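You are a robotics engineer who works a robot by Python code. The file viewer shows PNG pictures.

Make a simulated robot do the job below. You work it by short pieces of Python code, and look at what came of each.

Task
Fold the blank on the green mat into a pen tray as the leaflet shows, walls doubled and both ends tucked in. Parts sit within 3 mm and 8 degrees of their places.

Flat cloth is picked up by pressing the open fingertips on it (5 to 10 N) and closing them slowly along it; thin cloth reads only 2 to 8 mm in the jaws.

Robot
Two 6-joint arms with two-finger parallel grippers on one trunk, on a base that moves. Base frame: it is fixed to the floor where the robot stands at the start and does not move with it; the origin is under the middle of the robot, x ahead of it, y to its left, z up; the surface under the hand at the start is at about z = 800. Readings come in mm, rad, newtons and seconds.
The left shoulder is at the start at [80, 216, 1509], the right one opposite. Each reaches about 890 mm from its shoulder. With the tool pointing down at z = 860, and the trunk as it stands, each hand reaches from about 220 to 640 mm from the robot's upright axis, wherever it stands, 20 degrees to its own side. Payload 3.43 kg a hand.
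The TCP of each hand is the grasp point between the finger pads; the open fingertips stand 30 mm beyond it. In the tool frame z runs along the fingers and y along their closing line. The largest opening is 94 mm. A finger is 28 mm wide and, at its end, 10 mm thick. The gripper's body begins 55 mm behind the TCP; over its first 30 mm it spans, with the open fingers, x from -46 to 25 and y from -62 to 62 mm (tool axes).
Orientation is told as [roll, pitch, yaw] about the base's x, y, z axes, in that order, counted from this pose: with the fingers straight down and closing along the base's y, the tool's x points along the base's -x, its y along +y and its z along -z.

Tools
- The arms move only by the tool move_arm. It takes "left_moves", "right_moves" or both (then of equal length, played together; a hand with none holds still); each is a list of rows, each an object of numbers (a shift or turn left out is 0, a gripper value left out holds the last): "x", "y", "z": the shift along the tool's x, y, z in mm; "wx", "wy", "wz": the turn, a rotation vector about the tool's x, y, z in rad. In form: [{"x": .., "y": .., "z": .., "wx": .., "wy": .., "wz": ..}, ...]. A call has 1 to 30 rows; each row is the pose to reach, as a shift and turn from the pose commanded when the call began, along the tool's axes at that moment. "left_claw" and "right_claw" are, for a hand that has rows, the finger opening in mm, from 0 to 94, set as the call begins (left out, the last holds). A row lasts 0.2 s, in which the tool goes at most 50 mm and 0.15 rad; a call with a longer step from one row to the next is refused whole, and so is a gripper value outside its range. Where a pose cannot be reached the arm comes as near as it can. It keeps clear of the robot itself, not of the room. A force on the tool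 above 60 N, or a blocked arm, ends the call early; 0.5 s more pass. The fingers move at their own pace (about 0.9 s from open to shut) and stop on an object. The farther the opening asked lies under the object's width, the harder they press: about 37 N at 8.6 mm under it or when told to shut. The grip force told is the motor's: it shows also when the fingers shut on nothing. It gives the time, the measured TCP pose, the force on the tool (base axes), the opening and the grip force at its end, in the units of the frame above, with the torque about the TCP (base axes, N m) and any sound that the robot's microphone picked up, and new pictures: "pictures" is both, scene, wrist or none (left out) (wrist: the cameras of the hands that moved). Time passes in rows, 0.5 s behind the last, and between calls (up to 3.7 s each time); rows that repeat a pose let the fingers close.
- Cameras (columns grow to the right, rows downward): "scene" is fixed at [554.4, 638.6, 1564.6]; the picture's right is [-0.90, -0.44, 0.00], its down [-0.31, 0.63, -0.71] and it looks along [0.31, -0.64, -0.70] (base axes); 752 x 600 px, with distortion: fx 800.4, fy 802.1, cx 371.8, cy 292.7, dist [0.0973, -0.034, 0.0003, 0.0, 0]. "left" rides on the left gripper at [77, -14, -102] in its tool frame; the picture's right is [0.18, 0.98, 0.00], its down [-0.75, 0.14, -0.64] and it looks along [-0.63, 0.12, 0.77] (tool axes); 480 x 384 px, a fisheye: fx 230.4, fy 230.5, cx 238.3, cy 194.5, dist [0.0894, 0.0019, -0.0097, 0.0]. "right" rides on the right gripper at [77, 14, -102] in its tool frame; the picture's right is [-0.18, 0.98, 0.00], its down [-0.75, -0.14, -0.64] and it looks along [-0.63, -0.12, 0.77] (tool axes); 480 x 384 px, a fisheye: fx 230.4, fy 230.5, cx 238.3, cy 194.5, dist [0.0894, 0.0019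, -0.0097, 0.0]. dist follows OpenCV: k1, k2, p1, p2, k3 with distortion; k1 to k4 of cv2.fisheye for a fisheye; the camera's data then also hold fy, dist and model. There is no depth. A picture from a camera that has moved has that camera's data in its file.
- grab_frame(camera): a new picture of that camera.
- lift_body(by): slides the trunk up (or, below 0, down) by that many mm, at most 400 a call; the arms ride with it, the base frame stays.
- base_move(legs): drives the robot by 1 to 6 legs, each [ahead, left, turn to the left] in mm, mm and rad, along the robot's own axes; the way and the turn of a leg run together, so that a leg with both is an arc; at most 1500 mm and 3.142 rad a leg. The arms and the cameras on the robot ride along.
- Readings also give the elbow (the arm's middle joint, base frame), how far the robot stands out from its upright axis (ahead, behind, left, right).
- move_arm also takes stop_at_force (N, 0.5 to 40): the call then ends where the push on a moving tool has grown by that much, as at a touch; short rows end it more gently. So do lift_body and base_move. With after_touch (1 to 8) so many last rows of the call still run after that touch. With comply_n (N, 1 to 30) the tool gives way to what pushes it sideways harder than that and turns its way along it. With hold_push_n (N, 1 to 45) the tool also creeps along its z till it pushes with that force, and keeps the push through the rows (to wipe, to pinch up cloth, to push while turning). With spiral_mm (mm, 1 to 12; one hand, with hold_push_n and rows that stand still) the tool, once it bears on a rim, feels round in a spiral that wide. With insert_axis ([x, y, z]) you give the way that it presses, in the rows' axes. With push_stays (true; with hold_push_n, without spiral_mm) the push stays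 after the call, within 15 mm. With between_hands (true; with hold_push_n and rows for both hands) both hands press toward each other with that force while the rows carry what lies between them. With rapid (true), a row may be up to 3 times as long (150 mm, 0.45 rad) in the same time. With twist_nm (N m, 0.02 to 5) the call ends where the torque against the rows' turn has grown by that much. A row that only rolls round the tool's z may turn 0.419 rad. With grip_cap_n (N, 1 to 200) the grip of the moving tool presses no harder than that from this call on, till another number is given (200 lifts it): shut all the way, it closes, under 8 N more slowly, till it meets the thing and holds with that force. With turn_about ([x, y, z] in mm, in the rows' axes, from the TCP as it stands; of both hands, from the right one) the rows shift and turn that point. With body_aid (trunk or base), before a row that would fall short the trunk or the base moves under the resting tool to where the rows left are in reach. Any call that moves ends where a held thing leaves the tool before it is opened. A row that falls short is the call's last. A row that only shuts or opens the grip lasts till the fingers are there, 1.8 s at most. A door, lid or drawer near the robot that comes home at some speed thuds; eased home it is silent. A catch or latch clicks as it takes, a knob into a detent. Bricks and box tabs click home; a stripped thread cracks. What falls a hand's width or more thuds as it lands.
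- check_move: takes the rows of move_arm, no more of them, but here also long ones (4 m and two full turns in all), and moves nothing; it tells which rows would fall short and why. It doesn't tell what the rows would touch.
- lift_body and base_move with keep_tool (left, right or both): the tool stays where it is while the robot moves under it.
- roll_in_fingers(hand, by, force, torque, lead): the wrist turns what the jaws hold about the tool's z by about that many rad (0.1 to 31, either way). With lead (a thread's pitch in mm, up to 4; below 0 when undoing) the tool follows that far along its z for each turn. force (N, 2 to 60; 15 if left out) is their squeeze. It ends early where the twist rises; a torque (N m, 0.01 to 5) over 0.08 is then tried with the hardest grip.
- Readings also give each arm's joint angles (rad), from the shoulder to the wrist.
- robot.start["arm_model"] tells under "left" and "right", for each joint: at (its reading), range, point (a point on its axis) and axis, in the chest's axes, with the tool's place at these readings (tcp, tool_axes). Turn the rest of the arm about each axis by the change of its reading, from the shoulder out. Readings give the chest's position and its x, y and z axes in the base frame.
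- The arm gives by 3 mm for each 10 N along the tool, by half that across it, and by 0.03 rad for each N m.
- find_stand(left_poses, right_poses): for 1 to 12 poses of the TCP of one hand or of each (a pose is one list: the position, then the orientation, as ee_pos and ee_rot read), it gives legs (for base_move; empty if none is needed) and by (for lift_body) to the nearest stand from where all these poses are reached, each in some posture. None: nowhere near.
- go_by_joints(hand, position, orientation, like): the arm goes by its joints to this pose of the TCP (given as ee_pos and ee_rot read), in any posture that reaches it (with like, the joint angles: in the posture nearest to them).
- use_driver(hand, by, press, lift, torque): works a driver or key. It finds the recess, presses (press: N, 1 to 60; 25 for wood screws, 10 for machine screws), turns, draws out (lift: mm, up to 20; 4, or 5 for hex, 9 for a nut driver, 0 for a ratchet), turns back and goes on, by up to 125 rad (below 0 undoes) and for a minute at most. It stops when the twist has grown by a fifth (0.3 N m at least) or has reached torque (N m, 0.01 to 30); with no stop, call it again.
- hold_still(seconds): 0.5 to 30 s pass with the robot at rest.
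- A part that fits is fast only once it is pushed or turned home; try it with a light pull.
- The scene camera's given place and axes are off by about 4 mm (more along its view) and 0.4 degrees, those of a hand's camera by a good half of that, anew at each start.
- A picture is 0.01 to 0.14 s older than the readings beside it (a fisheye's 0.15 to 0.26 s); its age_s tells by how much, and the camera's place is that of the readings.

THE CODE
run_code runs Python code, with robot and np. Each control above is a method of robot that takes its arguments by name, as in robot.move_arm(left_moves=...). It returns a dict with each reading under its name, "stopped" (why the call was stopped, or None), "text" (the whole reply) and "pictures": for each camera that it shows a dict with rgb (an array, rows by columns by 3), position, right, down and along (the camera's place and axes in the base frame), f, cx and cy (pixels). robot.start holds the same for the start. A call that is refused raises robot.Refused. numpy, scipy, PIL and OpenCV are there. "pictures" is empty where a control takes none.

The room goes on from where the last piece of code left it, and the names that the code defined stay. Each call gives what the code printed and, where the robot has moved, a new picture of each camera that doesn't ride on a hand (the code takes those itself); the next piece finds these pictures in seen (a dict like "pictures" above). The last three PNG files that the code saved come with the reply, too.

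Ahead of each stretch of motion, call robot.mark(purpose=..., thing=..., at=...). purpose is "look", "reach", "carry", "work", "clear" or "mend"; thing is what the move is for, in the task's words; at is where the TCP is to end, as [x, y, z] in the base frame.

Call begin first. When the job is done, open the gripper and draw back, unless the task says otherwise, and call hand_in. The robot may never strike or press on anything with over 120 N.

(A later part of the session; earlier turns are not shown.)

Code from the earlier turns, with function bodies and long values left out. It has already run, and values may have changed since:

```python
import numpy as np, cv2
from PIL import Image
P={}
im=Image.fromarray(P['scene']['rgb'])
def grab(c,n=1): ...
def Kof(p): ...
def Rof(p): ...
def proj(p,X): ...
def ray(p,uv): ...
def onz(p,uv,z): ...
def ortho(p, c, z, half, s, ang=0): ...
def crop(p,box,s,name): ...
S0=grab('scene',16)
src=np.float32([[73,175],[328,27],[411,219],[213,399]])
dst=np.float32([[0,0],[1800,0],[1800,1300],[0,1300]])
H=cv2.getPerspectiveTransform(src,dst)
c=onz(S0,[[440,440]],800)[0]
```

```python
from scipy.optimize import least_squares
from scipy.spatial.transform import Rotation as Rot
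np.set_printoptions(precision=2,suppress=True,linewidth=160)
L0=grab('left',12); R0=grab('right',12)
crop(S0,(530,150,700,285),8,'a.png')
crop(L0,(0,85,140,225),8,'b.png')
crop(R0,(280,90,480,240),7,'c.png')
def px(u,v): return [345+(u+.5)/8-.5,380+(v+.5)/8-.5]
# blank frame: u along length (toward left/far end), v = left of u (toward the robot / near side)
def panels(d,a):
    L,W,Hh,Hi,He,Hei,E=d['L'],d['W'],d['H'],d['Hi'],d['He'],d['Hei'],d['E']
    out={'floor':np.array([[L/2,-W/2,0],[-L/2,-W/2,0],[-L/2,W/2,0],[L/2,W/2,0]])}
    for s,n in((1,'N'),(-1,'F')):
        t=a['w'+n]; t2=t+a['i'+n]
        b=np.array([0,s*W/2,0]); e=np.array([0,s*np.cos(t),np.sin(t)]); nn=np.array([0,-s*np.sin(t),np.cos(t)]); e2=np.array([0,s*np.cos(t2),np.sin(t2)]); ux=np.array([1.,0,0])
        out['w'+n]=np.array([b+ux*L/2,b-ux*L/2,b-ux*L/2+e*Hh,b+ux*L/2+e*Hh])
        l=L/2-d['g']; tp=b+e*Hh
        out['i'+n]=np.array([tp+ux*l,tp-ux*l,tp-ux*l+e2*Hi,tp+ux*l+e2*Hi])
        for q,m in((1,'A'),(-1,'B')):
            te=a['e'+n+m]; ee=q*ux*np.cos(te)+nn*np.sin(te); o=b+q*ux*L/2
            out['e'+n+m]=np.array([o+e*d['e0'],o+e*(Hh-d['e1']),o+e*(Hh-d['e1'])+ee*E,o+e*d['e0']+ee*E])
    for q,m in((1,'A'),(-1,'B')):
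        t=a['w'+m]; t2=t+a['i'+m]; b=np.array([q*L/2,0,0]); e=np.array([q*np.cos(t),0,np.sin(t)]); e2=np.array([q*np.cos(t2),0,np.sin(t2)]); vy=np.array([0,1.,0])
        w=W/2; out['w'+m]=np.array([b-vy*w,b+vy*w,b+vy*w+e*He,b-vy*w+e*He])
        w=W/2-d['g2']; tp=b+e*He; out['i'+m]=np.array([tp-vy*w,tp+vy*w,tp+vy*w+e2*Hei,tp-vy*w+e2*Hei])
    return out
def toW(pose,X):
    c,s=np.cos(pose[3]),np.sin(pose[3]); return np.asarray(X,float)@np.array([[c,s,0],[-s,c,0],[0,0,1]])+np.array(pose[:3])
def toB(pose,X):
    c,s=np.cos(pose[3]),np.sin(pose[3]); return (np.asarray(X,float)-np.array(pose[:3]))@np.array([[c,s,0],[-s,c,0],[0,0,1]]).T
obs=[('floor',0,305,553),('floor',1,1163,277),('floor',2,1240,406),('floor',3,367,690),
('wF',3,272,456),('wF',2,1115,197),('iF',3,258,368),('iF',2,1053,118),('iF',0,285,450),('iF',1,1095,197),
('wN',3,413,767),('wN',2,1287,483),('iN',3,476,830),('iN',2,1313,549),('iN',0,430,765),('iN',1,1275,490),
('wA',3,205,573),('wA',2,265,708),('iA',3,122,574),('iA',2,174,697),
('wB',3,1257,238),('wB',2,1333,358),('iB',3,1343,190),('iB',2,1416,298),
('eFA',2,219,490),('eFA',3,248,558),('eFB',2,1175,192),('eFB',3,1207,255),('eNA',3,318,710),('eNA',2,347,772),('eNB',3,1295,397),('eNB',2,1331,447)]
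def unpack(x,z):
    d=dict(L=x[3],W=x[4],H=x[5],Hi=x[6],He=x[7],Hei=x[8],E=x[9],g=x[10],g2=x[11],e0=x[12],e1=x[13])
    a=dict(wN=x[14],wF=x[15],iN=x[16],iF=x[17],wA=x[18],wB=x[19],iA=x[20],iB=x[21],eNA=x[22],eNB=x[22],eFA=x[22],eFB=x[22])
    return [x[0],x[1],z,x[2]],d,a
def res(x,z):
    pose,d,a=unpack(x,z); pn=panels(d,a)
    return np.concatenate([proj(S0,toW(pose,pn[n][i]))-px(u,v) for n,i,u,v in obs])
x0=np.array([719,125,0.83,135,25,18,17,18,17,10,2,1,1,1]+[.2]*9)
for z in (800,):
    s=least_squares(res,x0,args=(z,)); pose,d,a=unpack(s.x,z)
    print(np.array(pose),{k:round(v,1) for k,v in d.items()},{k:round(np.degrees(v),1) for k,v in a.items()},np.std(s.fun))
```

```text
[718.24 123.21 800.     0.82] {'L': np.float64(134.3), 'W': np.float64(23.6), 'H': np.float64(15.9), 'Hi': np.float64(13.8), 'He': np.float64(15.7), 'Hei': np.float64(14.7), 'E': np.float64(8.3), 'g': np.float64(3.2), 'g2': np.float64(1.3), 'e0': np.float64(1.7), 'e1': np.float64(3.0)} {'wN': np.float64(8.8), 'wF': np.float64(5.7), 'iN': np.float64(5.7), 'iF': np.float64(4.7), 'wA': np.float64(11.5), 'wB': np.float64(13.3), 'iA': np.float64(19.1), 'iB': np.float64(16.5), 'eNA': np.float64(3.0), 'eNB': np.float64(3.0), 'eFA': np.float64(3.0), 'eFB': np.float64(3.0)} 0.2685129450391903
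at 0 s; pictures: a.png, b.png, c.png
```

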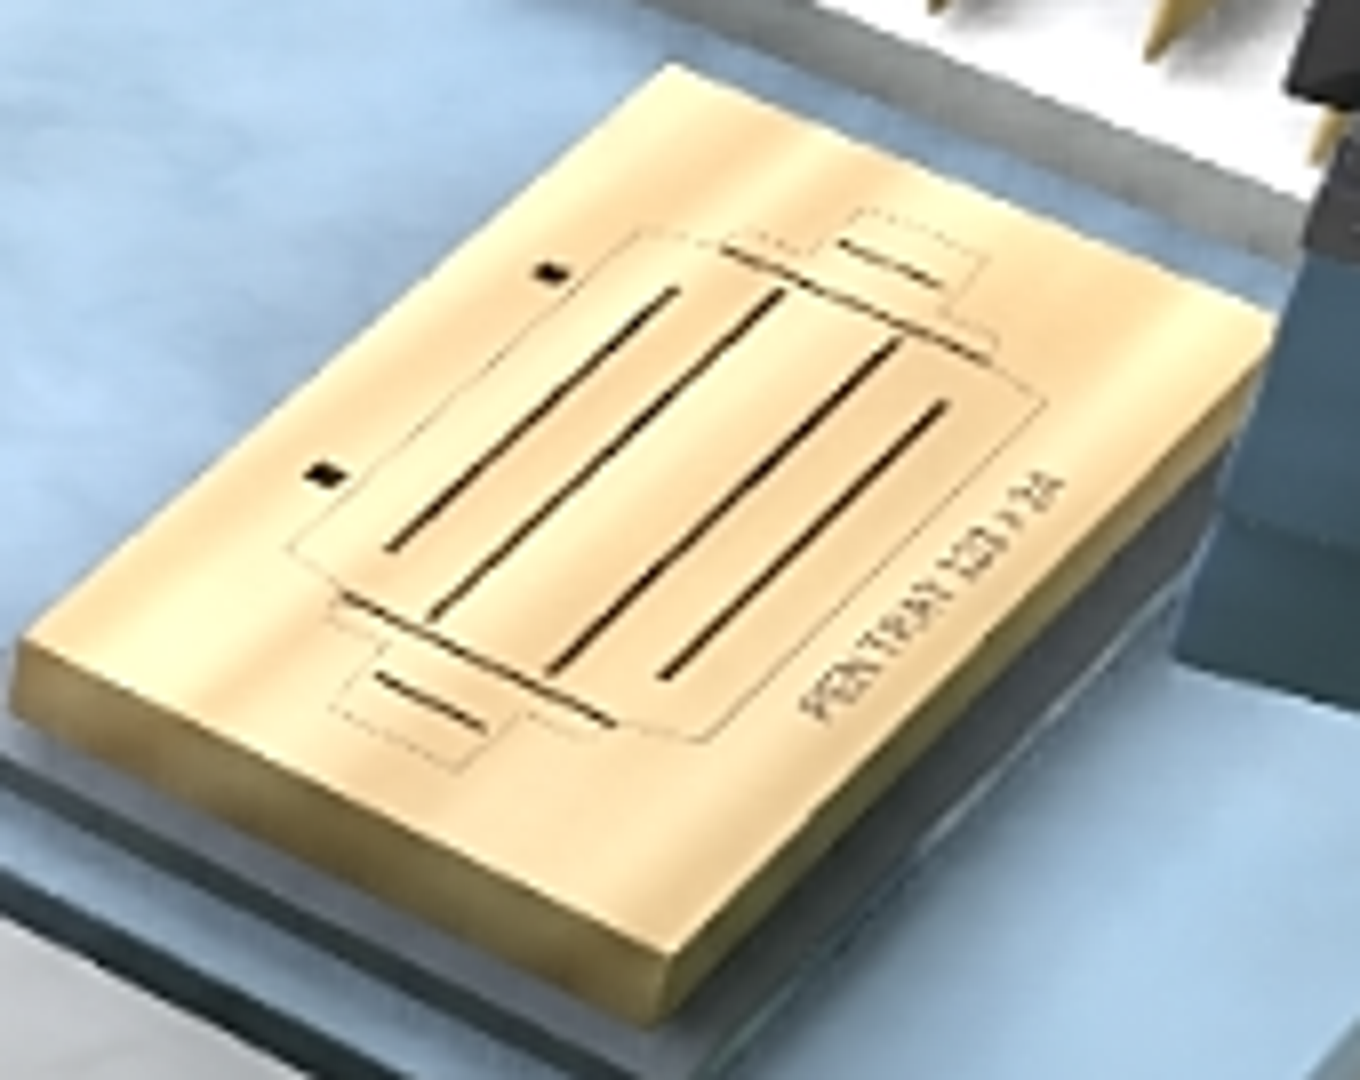

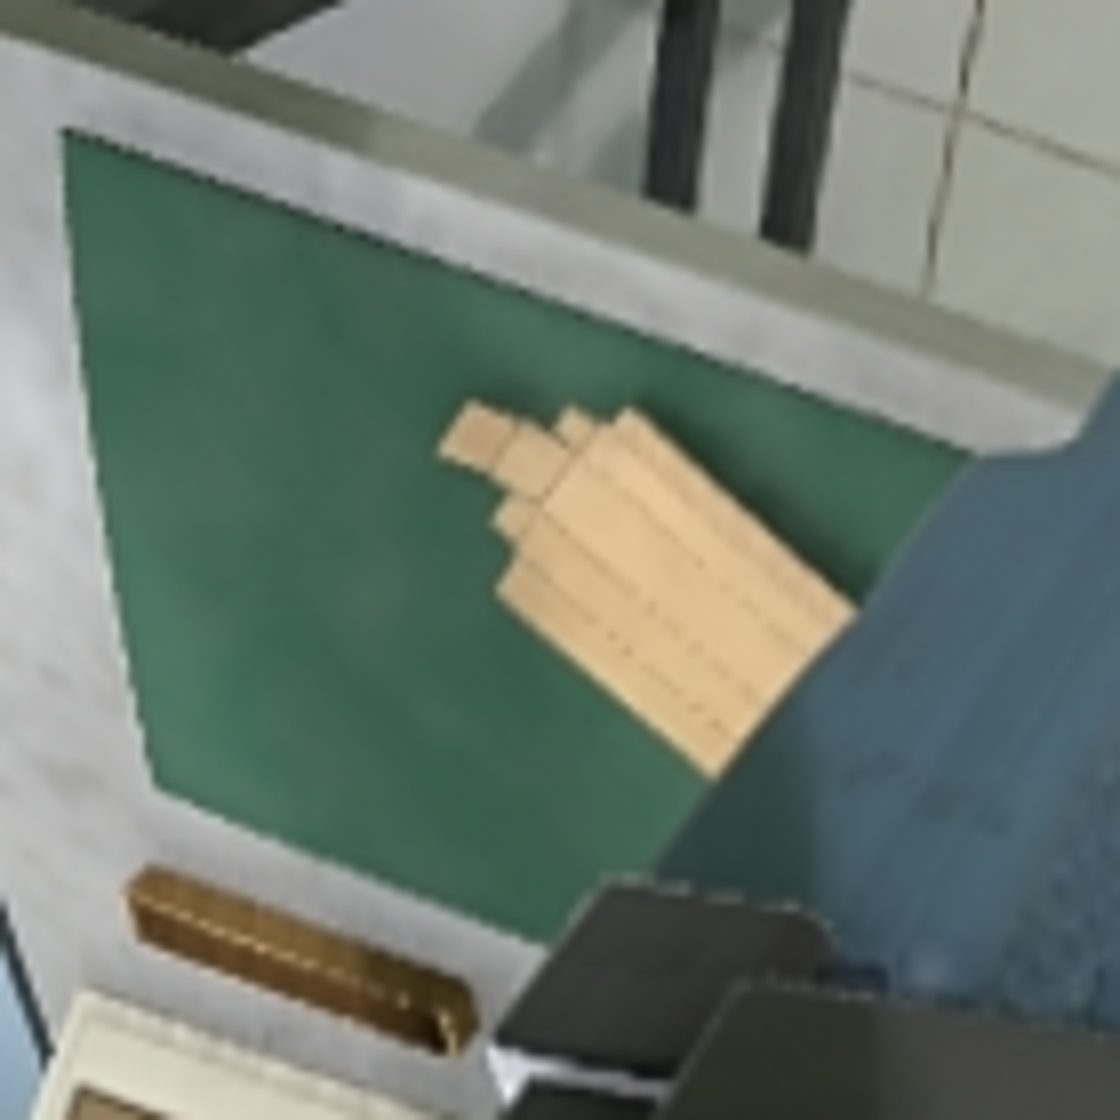

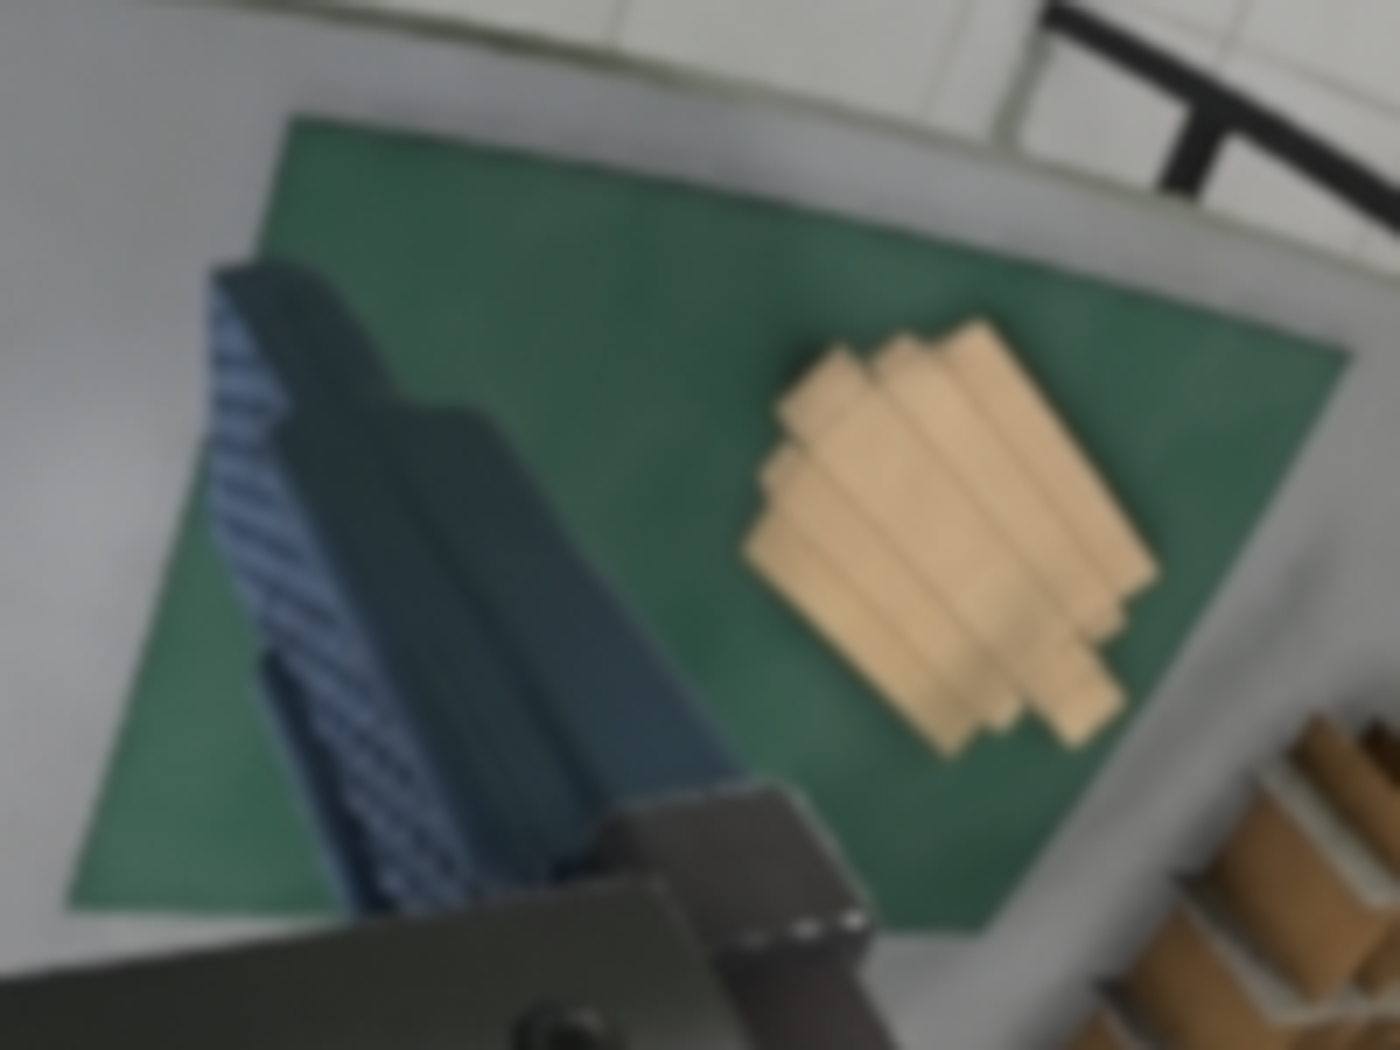

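```python
def cp(o,s): return lambda u,v:[o[0]+(u+.5)/s-.5,o[1]+(v+.5)/s-.5]
pl=cp((0,85),8); pr=cp((280,90),7)
def tri(lst):
    A=np.zeros((3,3)); b=np.zeros(3); rs=[]
    for p,uv in lst:
        v=ray(p,uv)[0]; M=np.eye(3)-np.outer(v,v); A+=M; b+=M@p['position']; rs.append((M,p['position']))
    X=np.linalg.solve(A,b); return X,[round(float(np.linalg.norm(M@(X-o))),1) for M,o in rs]
print(tri([(S0,[602,363]),(L0,pl(62,128)),(R0,pr(292,117))]))
print(tri([(S0,[456,281]),(L0,pl(155,788)),(R0,pr(68,908))]))
print(tri([(S0,[435,557]),(R0,pr(1352,353))]))
print(tri([(S0,[278,435]),(R0,pr(985,932))]))
obsL=[('iB',2,472,400),('iB',3,436,456),('iN',2,629,406),('iF',2,495,594),('floor',1,541,498),('floor',2,577,453)]
obsR=[('iN',2,983,317),('iN',3,1161,575),('iF',2,741,549),('iF',3,950,760),('iA',2,1127,700),('iA',3,1075,751),('iB',2,843,342),('iB',3,775,410)]
def pert(p,e):
    q=dict(p); Rr=Rot.from_rotvec(e[3:]).as_matrix(); q['position']=p['position']+e[:3]
    for k in('right','down','along'): q[k]=Rr@p[k]
    return q
matobs=[(0,0,[602,363]),(0,1,pl(62,128)),(0,2,pr(292,117)),(1,0,[456,281]),(1,1,pl(155,788)),(1,2,pr(68,908)),(2,0,[435,557]),(2,2,pr(1352,353)),(3,0,[278,435]),(3,2,pr(985,932))]
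def res2(x):
    z=x[23]; pose,d,a=unpack(x,z); pn=panels(d,a); e=x[24:42].reshape(3,6); m=x[42:50].reshape(4,2)
    cs=[pert(p,ee) for p,ee in zip((S0,L0,R0),e)]
    r=[(proj(cs[0],toW(pose,pn[n][i]))-px(u,v))/.3 for n,i,u,v in obs]
    r+=[(proj(cs[1],toW(pose,pn[n][i]))-pl(u,v))/.4 for n,i,u,v in obsL]
    r+=[(proj(cs[2],toW(pose,pn[n][i]))-pr(u,v))/.5 for n,i,u,v in obsR]
    r+=[(proj(cs[c],np.r_[m[k],z-0.8])-uv)/.7 for k,c,uv in matobs]
    r+=[e[0,:3]/3,e[0,3:]/.005,e[1,:3]/1.5,e[1,3:]/.003,e[2,:3]/1.5,e[2,3:]/.003]
    return np.concatenate(r)
x1=np.r_[s.x,800,np.zeros(18),584,-70,800,-126,670,257,889,200]
s2=least_squares(res2,x1); pose,d,a=unpack(s2.x,s2.x[23])
print(np.array(pose),np.degrees(pose[3]),{k:round(float(v),1) for k,v in d.items()},{k:round(float(np.degrees(v)),1) for k,v in a.items()},np.std(s2.fun))
print(s2.x[24:42].reshape(3,6)*[1,1,1,57,57,57], s2.x[42:])
cov=np.linalg.inv(s2.jac.T@s2.jac); print(np.sqrt(np.diag(cov))[[0,1,23,3]])
pn=panels(d,a)
for k in('iN','iF','iA','iB'): print(k,pn[k])
crop(L0,(0,90,480,330),3,'a.png'); crop(R0,(0,90,480,330),3,'b.png'); crop(S0,(650,30,752,250),6,'c.png')
```

```text
(array([580.7 , -72.37, 802.03]), [4.8, 5.6, 1.3])
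(array([ 798.89, -129.92,  803.21]), [4.8, 4.4, 1.1])
(array([670.15, 257.12, 800.09]), [0.0, 0.0])
(array([890.18, 199.22, 799.31]), [0.9, 0.9])
[713.55 120.47 805.81   0.81] 46.69161589813254 {'L': 134.1, 'W': 23.5, 'H': 15.8, 'Hi': 13.7, 'He': 15.6, 'Hei': 14.6, 'E': 8.2, 'g': 3.3, 'g2': 1.1, 'e0': 1.7, 'e1': 3.0} {'wN': 8.6, 'wF': 7.2, 'iN': 5.8, 'iF': 6.1, 'wA': 12.1, 'wB': 13.9, 'iA': 18.3, 'iB': 15.5, 'eNA': 3.7, 'eNB': 3.7, 'eFA': 3.7, 'eFB': 3.7} 0.7870358283062081
[[-1.85 -0.83  1.06 -0.25  0.05 -0.17]
 [ 1.32  0.25 -0.12  0.08 -0.05  0.08]
 [-0.86 -0.04 -0.15  0.06  0.08  0.07]] [ 579.15  -72.72  795.84 -130.27  666.12  253.53  884.14  196.15]
[1.73 1.43 2.16 0.54]
iN [[ 63.76  27.34   2.35]
 [-63.76  27.34   2.35]
 [-63.76  40.59   5.74]
 [ 63.76  40.59   5.74]]
iF [[ 63.76 -27.39   1.98]
 [-63.76 -27.39   1.98]
 [-63.76 -40.7    5.12]
 [ 63.76 -40.7    5.12]]
iA [[ 82.32 -10.61   3.27]
 [ 82.32  10.61   3.27]
 [ 94.96  10.61  10.68]
 [ 94.96 -10.61  10.68]]
iB [[-82.22 -10.61   3.74]
 [-82.22  10.61   3.74]
 [-94.99  10.61  10.91]
 [-94.99 -10.61  10.91]]
at 0 s; pictures: a.png, b.png, c.png
```

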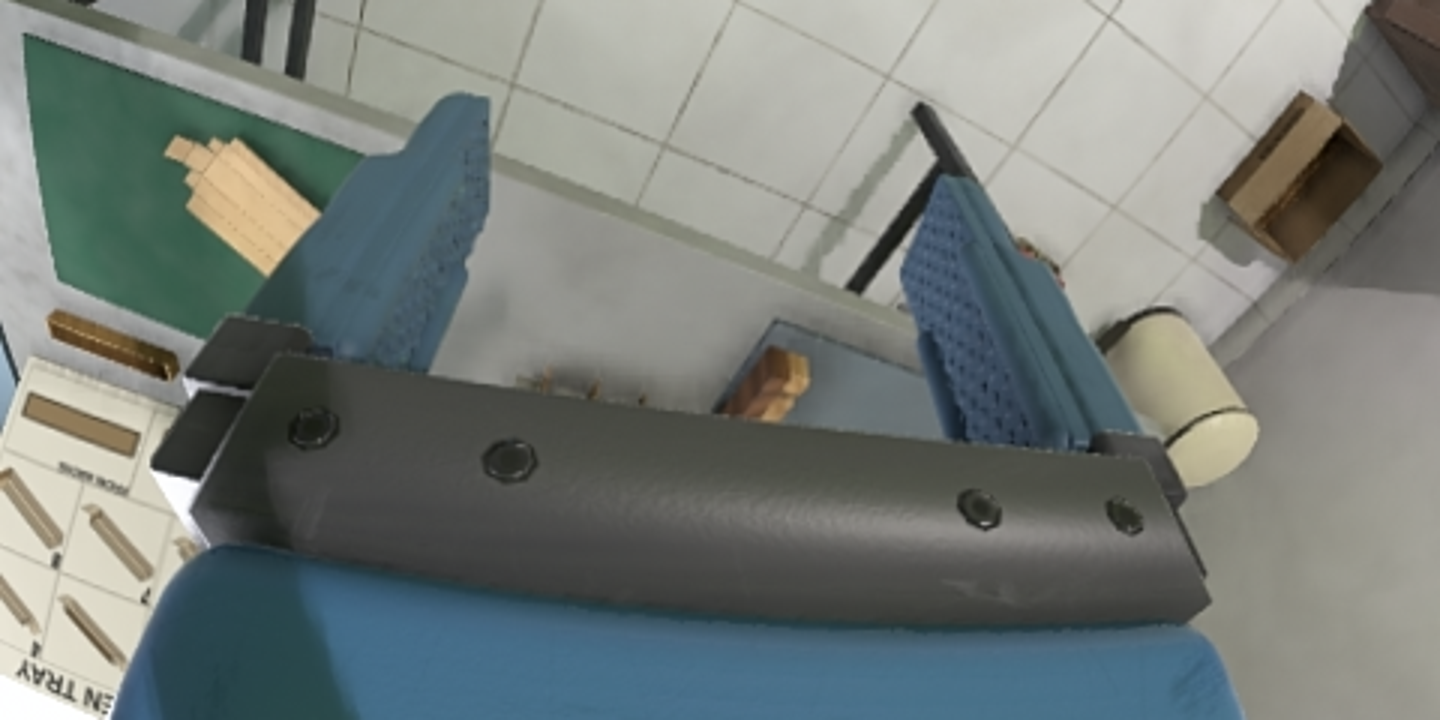

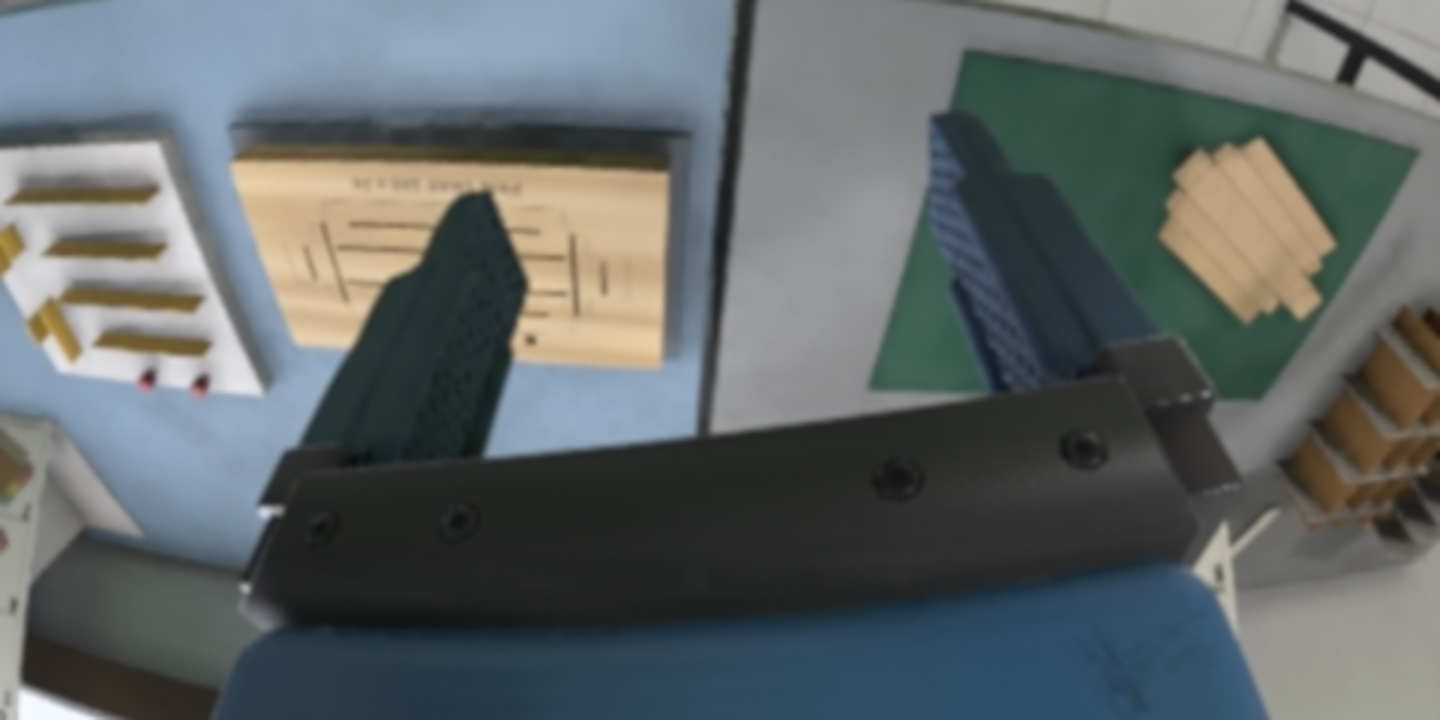

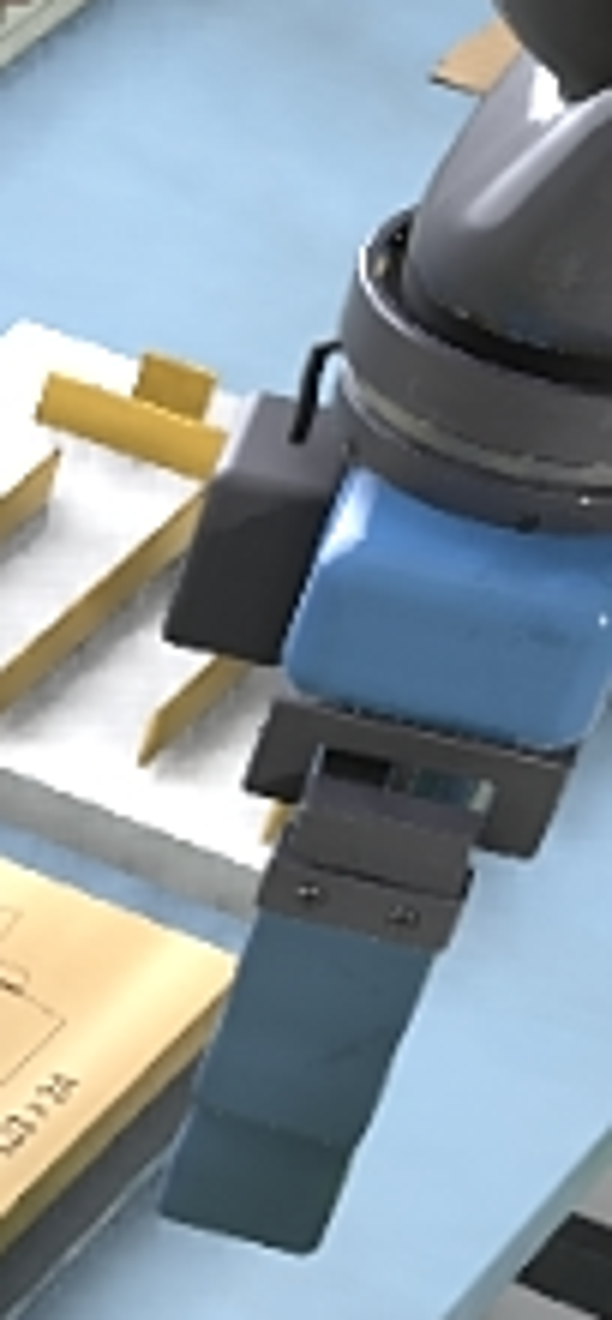

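```python
R_DOWN=np.diag([-1.,1,-1])
def Rtool(rpy): return Rot.from_euler('xyz',rpy).as_matrix()@R_DOWN
def rpy_of(Rm): return Rot.from_matrix(Rm@R_DOWN.T).as_euler('xyz')
st=robot.start
def plane_view(p,o,e1,e2,r1,r2,s,grid=10):
    a=np.arange(r1[0]*s,r1[1]*s)/s; b=np.arange(r2[0]*s,r2[1]*s)/s
    A,B=np.meshgrid(a,b); X=np.asarray(o)+A[...,None]*np.asarray(e1)+B[...,None]*np.asarray(e2)
    m=proj(p,X).astype(np.float32); im=cv2.remap(p['rgb'],m[...,0],m[...,1],cv2.INTER_CUBIC)
    if grid:
        for g in range(int(np.ceil(r1[0]/grid))*grid,r1[1],grid):
            x=int((g-r1[0])*s); im[::4,x]=(255,255,0); cv2.putText(im,str(g),(x+2,12),0,.4,(255,0,0))
        for g in range(int(np.ceil(r2[0]/grid))*grid,r2[1],grid):
            y=int((g-r2[0])*s); im[y,::4]=(255,255,0); cv2.putText(im,str(g),(2,y-2),0,.4,(255,0,0))
    return im
ims=[]
for p,h in((L0,'left'),(R0,'right')):
    T=np.array(st[h+'_ee_pos']); Rm=Rtool(st[h+'_ee_rot'])
    print(Rm.T@(p['position']-T))
    q=dict(p); q['rgb']=(255*(p['rgb']/255.)**.6).astype(np.uint8)
    ims.append(plane_view(q,T+14*Rm[:,0],Rm[:,1],Rm[:,2],(-85,85),(-50,45),8))
Image.fromarray(np.vstack(ims)).save('a.png')
```

```text
[  78.6   -14.6  -101.19]
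[  77.8   14.5 -102.2]
at 0 s; pictures: a.png
```

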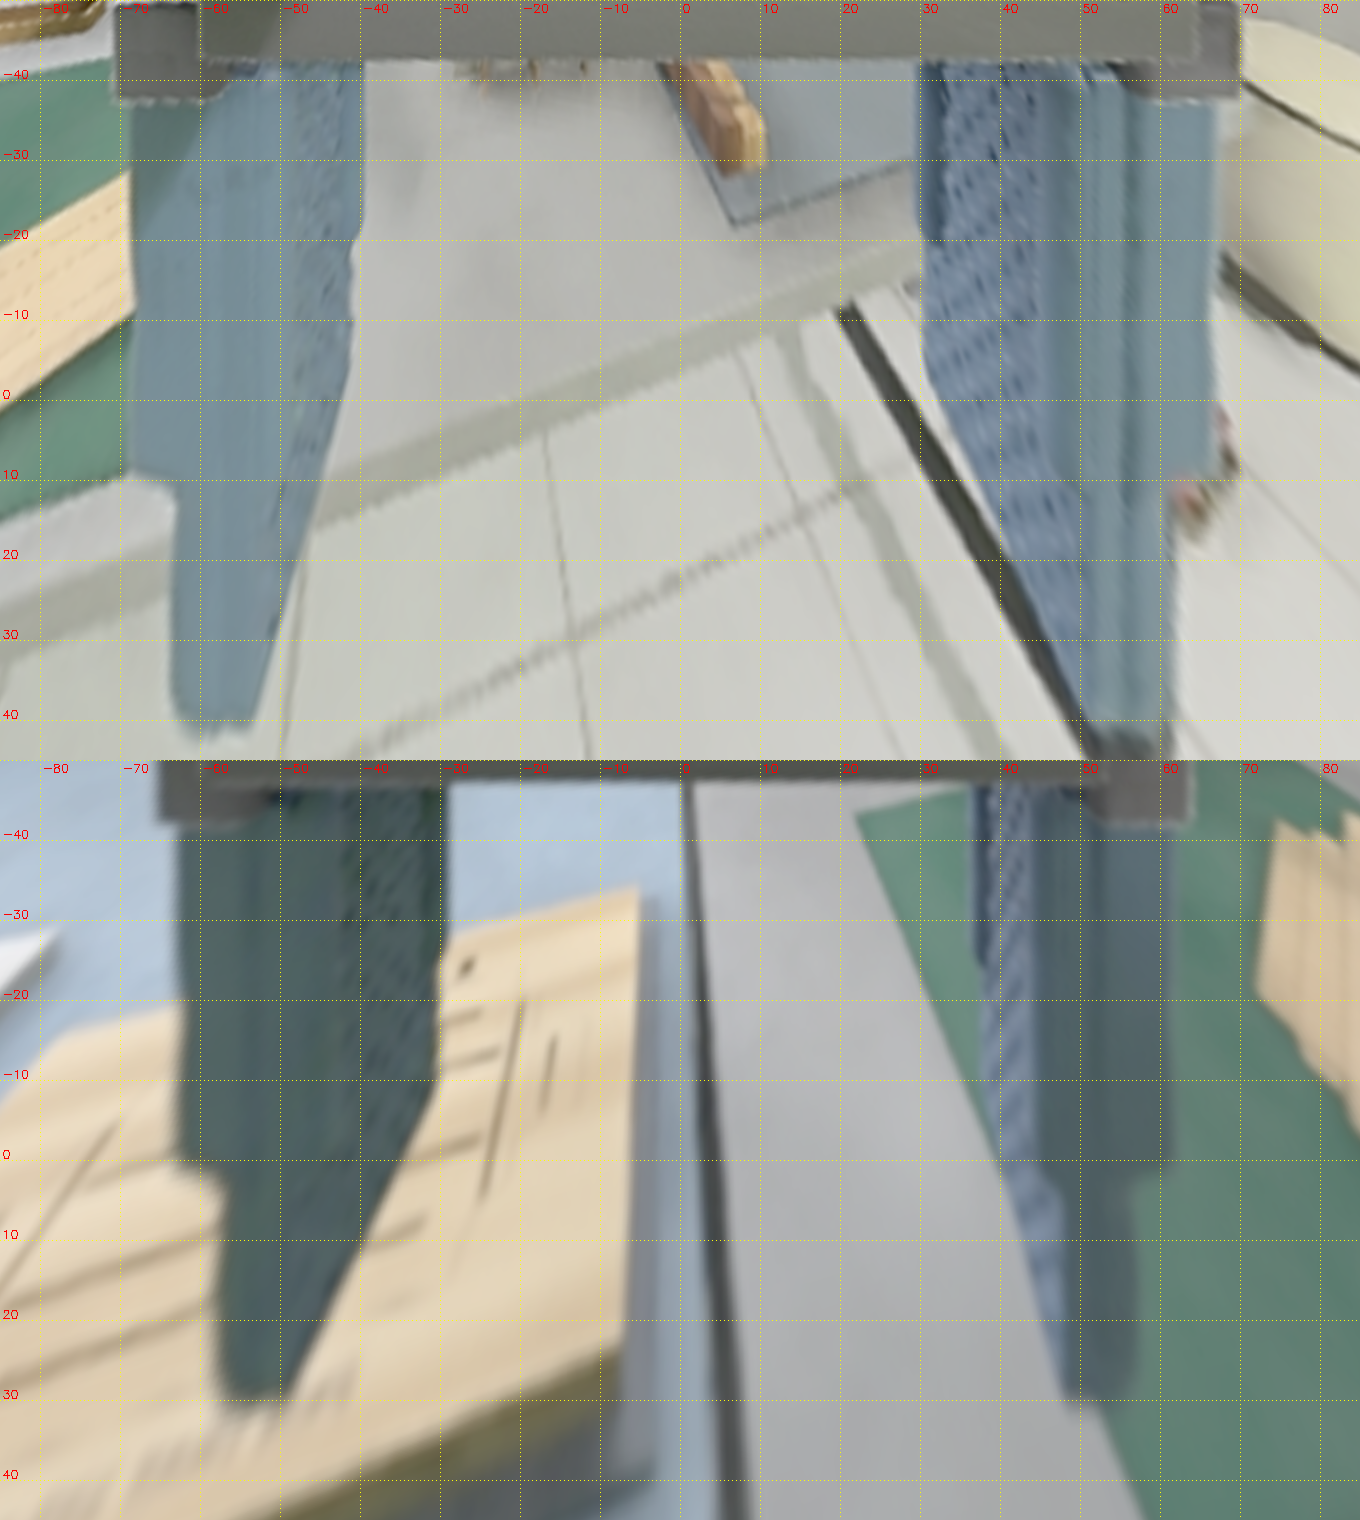

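```python
print('legs',onz(R0,[[232,51],[250,52],[432,92]],0),onz(L0,[[128,48],[113,43],[306,126]],0))
print('edge',onz(R0,[[250,82],[350,92],[470,125]],803))
BP=list(pose)
def bdir(ang): 
    return np.array([np.cos(ang),np.sin(ang),0]),np.array([-np.sin(ang),np.cos(ang),0])
U,V=bdir(BP[3]); Z=np.array([0,0,1.])
def Ryaw(y): return Rtool([0,0,y])
def P6(tip,Rm): return [float(v) for v in np.r_[np.asarray(tip)-30*Rm[:,2],rpy_of(Rm)]]
def rv(ax,deg): return Rot.from_rotvec(np.asarray(ax,float)*np.radians(deg)).as_matrix()
RR=Ryaw(BP[3]); RL=Ryaw(BP[3]-np.pi); RX=Ryaw(BP[3]-np.pi/2)
lp=[P6(toW(BP,[45,0,0]),RL),P6(toW(BP,[115,0,0]),RL),P6(toW(BP,[45,0,60]),RL),P6(toW(BP,[40,0,0]),rv(V,30)@RL),P6(toW(BP,[67,0,10]),rv(U,-35)@RX)]
rp=[P6(toW(BP,[-45,0,0]),RR),P6(toW(BP,[0,0,0]),RR),P6(toW(BP,[-115,0,0]),RR),P6(toW(BP,[-40,0,0]),rv(V,-30)@RR),P6(toW(BP,[-67,0,10]),rv(U,-35)@RX)]
r=robot.find_stand(left_poses=lp,right_poses=rp); print(r['text'])
for sh,ps in(([80,216],lp),([80,-216],rp)):
    for p in ps:
        w=np.array(p[:3])-205*Rtool(p[3:])[:,2]; print(w,[round(float(np.linalg.norm(w-np.r_[sh[0]+dx,sh[1],1509-dz]))) for dx,dz in((200,0),(200,80),(240,0),(240,80))])
```

```text
legs [[ 559.78 -215.62    0.  ]
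 [ 578.64 -137.93    0.  ]
 [ 850.6   848.57    0.  ]] [[ 585.51 -143.54    0.  ]
 [ 563.75 -224.3     0.  ]
 [ 843.92  824.59    0.  ]]
edge [[ 533.55 -166.75  803.  ]
 [ 564.83  -29.37  803.  ]
 [ 634.88  229.96  803.  ]]
legs: [[375.0, 225.0, 0.0], [0.0, 0.0, -0.262]]
by: -100.0
[ 744.42  153.21 1040.81] [662, 609, 635, 579]
[ 792.43  204.15 1040.81] [694, 643, 665, 612]
[ 744.42  153.21 1100.81] [621, 572, 592, 540]
[ 821.59  235.08 1009.33] [737, 685, 708, 654]
[ 661.43  261.68 1008.31] [631, 570, 608, 544]
[ 682.69   87.72 1040.81] [688, 636, 666, 612]
[ 713.55  120.47 1040.81] [721, 672, 698, 647]
[ 634.67   36.79 1040.81] [639, 583, 618, 560]
[ 605.52    5.86 1009.33] [636, 576, 617, 554]
[ 569.51  164.17 1008.31] [692, 637, 676, 619]
at 0 s; pictures: scene
```

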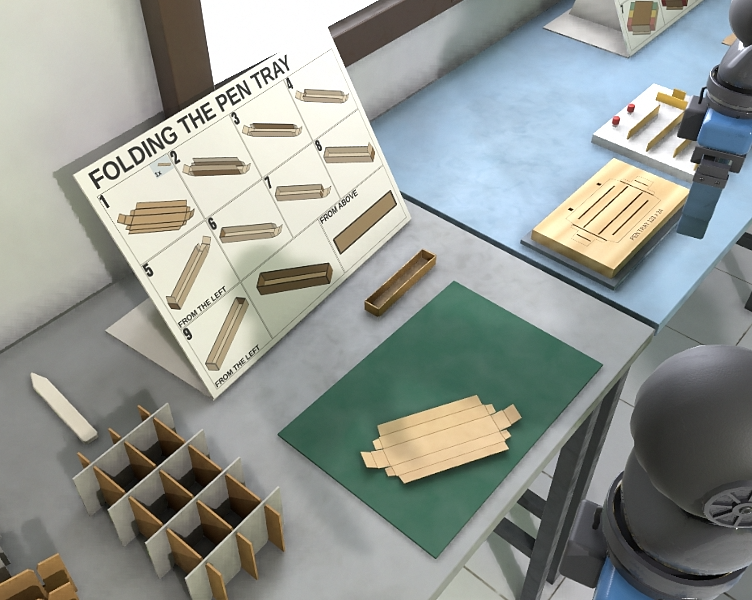

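```python
AM=robot.start['arm_model']
def fk(h,q,pts=False):
    m=AM[h]; Rm=np.eye(3); t=np.zeros(3); out=[]
    for i in range(7):
        ax=np.array(m['axis'][i]); p=np.array(m['point'][i]); out.append(Rm@p+t)
        if np.linalg.norm(ax)<.5: continue
        Ri=Rot.from_rotvec(ax/np.linalg.norm(ax)*(q[i]-m['at'][i])).as_matrix()
        t=t+Rm@(p-Ri@p); Rm=Rm@Ri
    T=Rm@np.array(m['tcp'])+t; Rt=Rm@np.array(m['tool_axes']).T
    return (T,Rt,np.array(out)) if pts else (T,Rt)
def ik(h,p6,stand,q0=None):
    Rb=rv(Z,np.degrees(stand[2])); o=np.array([stand[0],stand[1],1509+stand[3]])
    T=Rb.T@(np.array(p6[:3])-o); Rt=Rb.T@Rtool(p6[3:]); idx=[0,1,3,4,5,6]; rg=np.array(AM[h]['range'])[idx]
    def f(x):
        q=np.zeros(7); q[idx]=x; a,b=fk(h,q); return np.r_[a-T,200*Rot.from_matrix(b@Rt.T).as_rotvec()]
    x0=np.array(AM[h]['at'])[idx]; x0[4]=-1.3; x0[5]=np.clip(rpy_of(Rt)[2],-2.9,2.9)
    s=least_squares(f,x0,bounds=(rg[:,0],rg[:,1])); q=np.zeros(7); q[idx]=s.x
    return q,np.linalg.norm(s.fun),fk(h,q,True)[2]@Rb.T+o
def segd(a,b,c,d_):
    t=np.linspace(0,1,40)[:,None]; A=a+(b-a)*t; B=c+(d_-c)*t; return np.min(np.linalg.norm(A[:,None]-B[None],axis=2))
for stand in([220,0,0,-100],[230,100,0,-100],[250,150,-.26,-100],[270,230,-.26,-100],[280,280,-.45,-100]):
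    print(stand)
    for h,ps in(('left',lp),('right',rp)):
        for p in ps:
            q,e,pts=ik(h,p,stand); print(' ',h,q,round(e,1),'los',round(min(segd(pts[i],pts[j],S0['position'],np.array(BP[:3])) for i,j in((0,1),(1,3),(3,5)))))
```

```text
[220, 0, 0, -100]
  left [-0.14  0.27  0.    1.33  0.   -1.6  -2.19] 0.0 los 101
  left [-0.02  0.41  0.    1.12  0.   -1.53 -2.3 ] 0.0 los 72
  left [-0.14  0.27  0.    1.52  0.   -1.79 -2.19] 0.0 los 124
  left [ 0.04  0.56  0.    0.77  0.36 -1.71 -2.38] 0.0 los 57
  left [ 0.13  0.03  0.    1.53  0.5  -1.19 -0.98] 0.0 los 14
  right [-0.67  0.39  0.    1.15  0.   -1.54 -0.14] 0.0 los 160
  right [-0.68  0.56  0.    0.87  0.   -1.43 -0.13] 0.0 los 137
  right [-0.65  0.18  0.    1.45  0.   -1.63 -0.17] 0.0 los 209
  right [-0.63  0.07  0.    1.49  0.11 -1.05 -0.22] 0.0 los 227
  right [-0.95  0.34  0.    1.13 -0.6  -1.56  1.75] 0.0 los 134
[230, 100, 0, -100]
  left [-0.36  0.31  0.    1.27  0.   -1.58 -1.97] 0.0 los 86
  left [-0.23  0.41  0.    1.11  0.   -1.52 -2.1 ] 0.0 los 51
  left [-0.36  0.31  0.    1.46  0.   -1.77 -1.97] 0.0 los 105
  left [-0.16  0.54  0.    0.81  0.43 -1.65 -2.2 ] 0.0 los 33
  left [-0.15  0.    0.    1.56  0.38 -1.07 -0.7 ] 0.0 los 14
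  right [-0.5   0.19  0.    1.43  0.   -1.62 -0.32] 0.0 los 160
  right [-0.53  0.32  0.    1.25  0.   -1.57 -0.29] 0.0 los 137
  right [-0.44  0.01  0.    1.66  0.   -1.67 -0.38] 0.0 los 209
  right [-0.39 -0.1   0.    1.67  0.23 -1.1  -0.48] 0.0 los 227
  right [-0.82  0.08  0.    1.48 -0.61 -1.56  1.59] 0.0 los 134
[250, 150, -0.26, -100]
  left [-0.21  0.14  0.    1.5   0.   -1.64 -1.86] 0.0 los 72
  left [-0.06  0.21  0.    1.41  0.   -1.62 -2.01] 0.0 los 34
  left [-0.21  0.15  0.    1.68  0.   -1.83 -1.86] 0.0 los 88
  left [ 0.03  0.29  0.    1.2   0.46 -1.75 -2.07] 0.0 los 8
  left [-0.01 -0.18  0.    1.75  0.32 -1.04 -0.58] 0.0 los 14
  right [-0.65  0.25  0.    1.36  0.   -1.6  -0.43] 0.0 los 160
  right [-0.68  0.38  0.    1.17  0.   -1.54 -0.39] 0.0 los 137
  right [-0.57  0.07  0.    1.59  0.   -1.66 -0.51] 0.0 los 209
  right [-0.51 -0.03  0.    1.6   0.3  -1.14 -0.63] 0.0 los 227
  right [-0.94  0.09  0.    1.47 -0.61 -1.48  1.47] 0.0 los 134
[270, 230, -0.26, -100]
  left [-0.4   0.22  0.    1.4   0.   -1.62 -1.67] 0.0 los 53
  left [-0.24  0.25  0.    1.35  0.   -1.6  -1.83] 0.0 los 15
  left [-0.4   0.22  0.    1.58  0.   -1.8  -1.67] 0.0 los 64
  left [-0.15  0.31  0.    1.17  0.49 -1.66 -1.92] 0.0 los 18
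  left [-0.28 -0.14  0.    1.71  0.15 -0.98 -0.26] 0.0 los 14
  right [-0.48  0.12  0.    1.52  0.   -1.65 -0.6 ] 0.0 los 160
  right [-0.54  0.23  0.    1.38  0.   -1.61 -0.54] 0.0 los 137
  right [-0.36 -0.03  0.    1.7   0.   -1.67 -0.71] 0.0 los 209
  right [-0.28 -0.11  0.    1.69  0.39 -1.22 -0.87] 0.0 los 227
  right [-0.79 -0.09  0.    1.66 -0.59 -1.41  1.33] 0.0 los 134
[280, 280, -0.45, -100]
  left [-0.31  0.16  0.    1.47  0.   -1.63 -1.56] 0.0 los 37
  left [-0.15  0.18  0.    1.45  0.   -1.63 -1.73] 0.0 los 10
  left [-0.31  0.17  0.    1.65  0.   -1.82 -1.56] 0.0 los 48
  left [-0.05  0.21  0.    1.31  0.51 -1.65 -1.82] 0.0 los 33
  left [-0.24 -0.21  0.    1.77  0.05 -0.96 -0.08] 0.0 los 14
  right [-0.54  0.2   0.    1.43  0.   -1.62 -0.73] 0.0 los 160
  right [-0.6   0.3   0.    1.28  0.   -1.58 -0.66] 0.0 los 136
  right [-0.41  0.06  0.    1.6   0.   -1.66 -0.85] 0.0 los 209
  right [-0.32 -0.01  0.    1.58  0.44 -1.27 -1.01] 0.0 los 227
  right [-0.8  -0.06  0.    1.64 -0.56 -1.31  1.18] 0.0 los 134
at 0 s; pictures: none, as the robot has not moved
```

```python
CMD={h:(np.array(st[h+'_ee_pos'],float),Rtool(st[h+'_ee_rot'])) for h in('left','right')}
def row(h,T,Rm):
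    T0,R0_=CMD[h]; dd=R0_.T@(np.asarray(T)-T0); w=Rot.from_matrix(R0_.T@Rm).as_rotvec()
    return dict(zip(('x','y','z','wx','wy','wz'),[float(v) for v in np.r_[dd,w]]))
for stand in([230,100,0,-100],[250,150,-.26,-100]):
    Rb=rv(Z,np.degrees(stand[2])); o=np.array([stand[0],stand[1],stand[3]])
    print(stand)
    for h,ps in(('left',lp),('right',rp)):
        for p in ps:
            r=robot.check_move(**{h+'_moves':[row(h,Rb.T@(np.array(p[:3])-o),Rb.T@Rtool(p[3:]))]}); print(h,r['text'][:300])
    for ul,ur,tl in((45,-45,0),(50,-50,0),(50,-50,10),(45,-45,20),(20,-45,30)):
        a_=P6(toW(BP,[ul,0,0]),RL); b_=P6(toW(BP,[ur,0,0]),rv(V,-tl)@RR)
        r=robot.check_move(left_moves=[row('left',Rb.T@(np.array(a_[:3])-o),Rb.T@Rtool(a_[3:]))],right_moves=[row('right',Rb.T@(np.array(b_[:3])-o),Rb.T@Rtool(b_[3:]))]); print(ul,ur,tl,r['text'][:400])
```

```text
[230, 100, 0, -100]
left every row is in reach
left every row is in reach
left every row is in reach
left every row is in reach
left every row is in reach
right every row is in reach
right every row is in reach
right every row is in reach
right every row is in reach
right every row is in reach
45 -45 0 every row is in reach
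50 -50 0 every row is in reach
50 -50 10 every row is in reach
45 -45 20 every row is in reach
20 -45 30 every row is in reach
[250, 150, -0.26, -100]
left every row is in reach
left every row is in reach
left every row is in reach
left every row is in reach
left every row is in reach
right every row is in reach
right every row is in reach
right every row is in reach
right every row is in reach
right every row is in reach
45 -45 0 every row is in reach
50 -50 0 every row is in reach
50 -50 10 every row is in reach
45 -45 20 every row is in reach
20 -45 30 every row is in reach
at 0 s; pictures: scene
```

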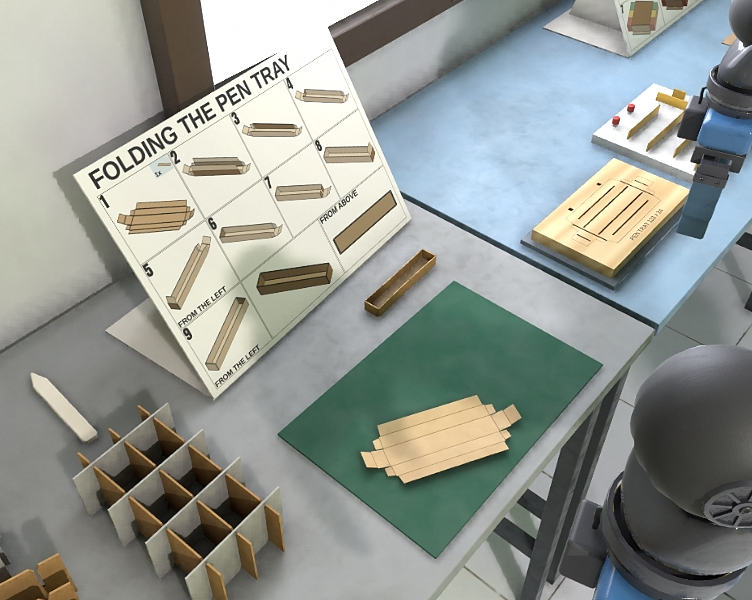

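```python
robot.mark(purpose='reach',thing='blank',at=[733,-167,923])
r=robot.base_move(legs=[[227,143,-0.2]]); print(r['text'])
if not r['stopped']:
    L1=grab('left',8); R1=grab('right',8); r1=r
    r=robot.lift_body(by=-90); print(r['text'])
    L2=grab('left',8); R2=grab('right',8); r2=r
    Image.fromarray(np.vstack([np.hstack([L1['rgb'],R1['rgb']]),np.hstack([L2['rgb'],R2['rgb']])])).resize((1920,1536),Image.BICUBIC).save('a.png')
```

```text
t: 2.6
left_ee_pos: [817.2, 393.9, 1067.9]
left_ee_rot: [-0.001, 0.005, -0.204]
left_wrist_force: [-0.2, 0.1, 0.3]
left_wrist_torque: [-0.03, 0.04, -0.01]
left_grip_width: 94.1
left_grasp_force: 0.1
left_joint angles: [0.375, 0.34, 0.0, 1.648, 0.0, -1.99, -0.375]
left_elbow: [516.1, 344.8, 1180.5]
right_ee_pos: [731.8, -166.9, 1013.4]
right_ee_rot: [-0.003, 0.003, -0.204]
right_wrist_force: [-0.1, 0.0, -0.1]
right_wrist_torque: [0.02, 0.01, -0.01]
right_grip_width: 94.0
right_grasp_force: 0.1
right_joint angles: [-0.07, 0.305, 0.0, 1.52, 0.0, -1.827, 0.07]
right_elbow: [415.4, -125.6, 1175.4]
trunk travel left (down, up): [-840.0, 0.0]
robot x, y, heading: [239.3, 123.8, -0.201]
stands out: [588.0, 368.0, 448.0, 383.0]
chest position: [242.6, 123.2, 1508.6]
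chest axes: [[0.9792, -0.2028, -0.002], [0.2028, 0.9792, -0.0009], [0.0021, 0.0005, 1.0]]
t: 4.3
left_ee_pos: [813.9, 395.2, 980.6]
left_ee_rot: [-0.001, 0.0, -0.205]
left_wrist_force: [-1.0, 0.8, -0.1]
left_wrist_torque: [0.02, 0.01, 0.02]
left_grip_width: 94.1
left_grasp_force: 0.2
left_joint angles: [0.375, 0.34, 0.0, 1.649, 0.0, -1.99, -0.375]
left_elbow: [513.6, 341.5, 1088.2]
right_ee_pos: [730.0, -167.6, 923.8]
right_ee_rot: [-0.001, 0.001, -0.204]
right_wrist_force: [-0.2, 0.3, -1.0]
right_wrist_torque: [0.04, 0.02, -0.02]
right_grip_width: 94.0
right_grasp_force: 0.1
right_joint angles: [-0.07, 0.305, 0.0, 1.52, 0.0, -1.827, 0.07]
right_elbow: [415.8, -125.5, 1082.9]
trunk travel left (down, up): [-750.0, 90.0]
robot x, y, heading: [238.9, 123.7, -0.201]
stands out: [586.0, 369.0, 447.0, 383.0]
chest position: [238.9, 121.6, 1419.5]
chest axes: [[0.9792, -0.2027, 0.0001], [0.2027, 0.9792, 0.0001], [-0.0001, 0.0, 1.0]]
at 4 s; pictures: scene, a.png
```

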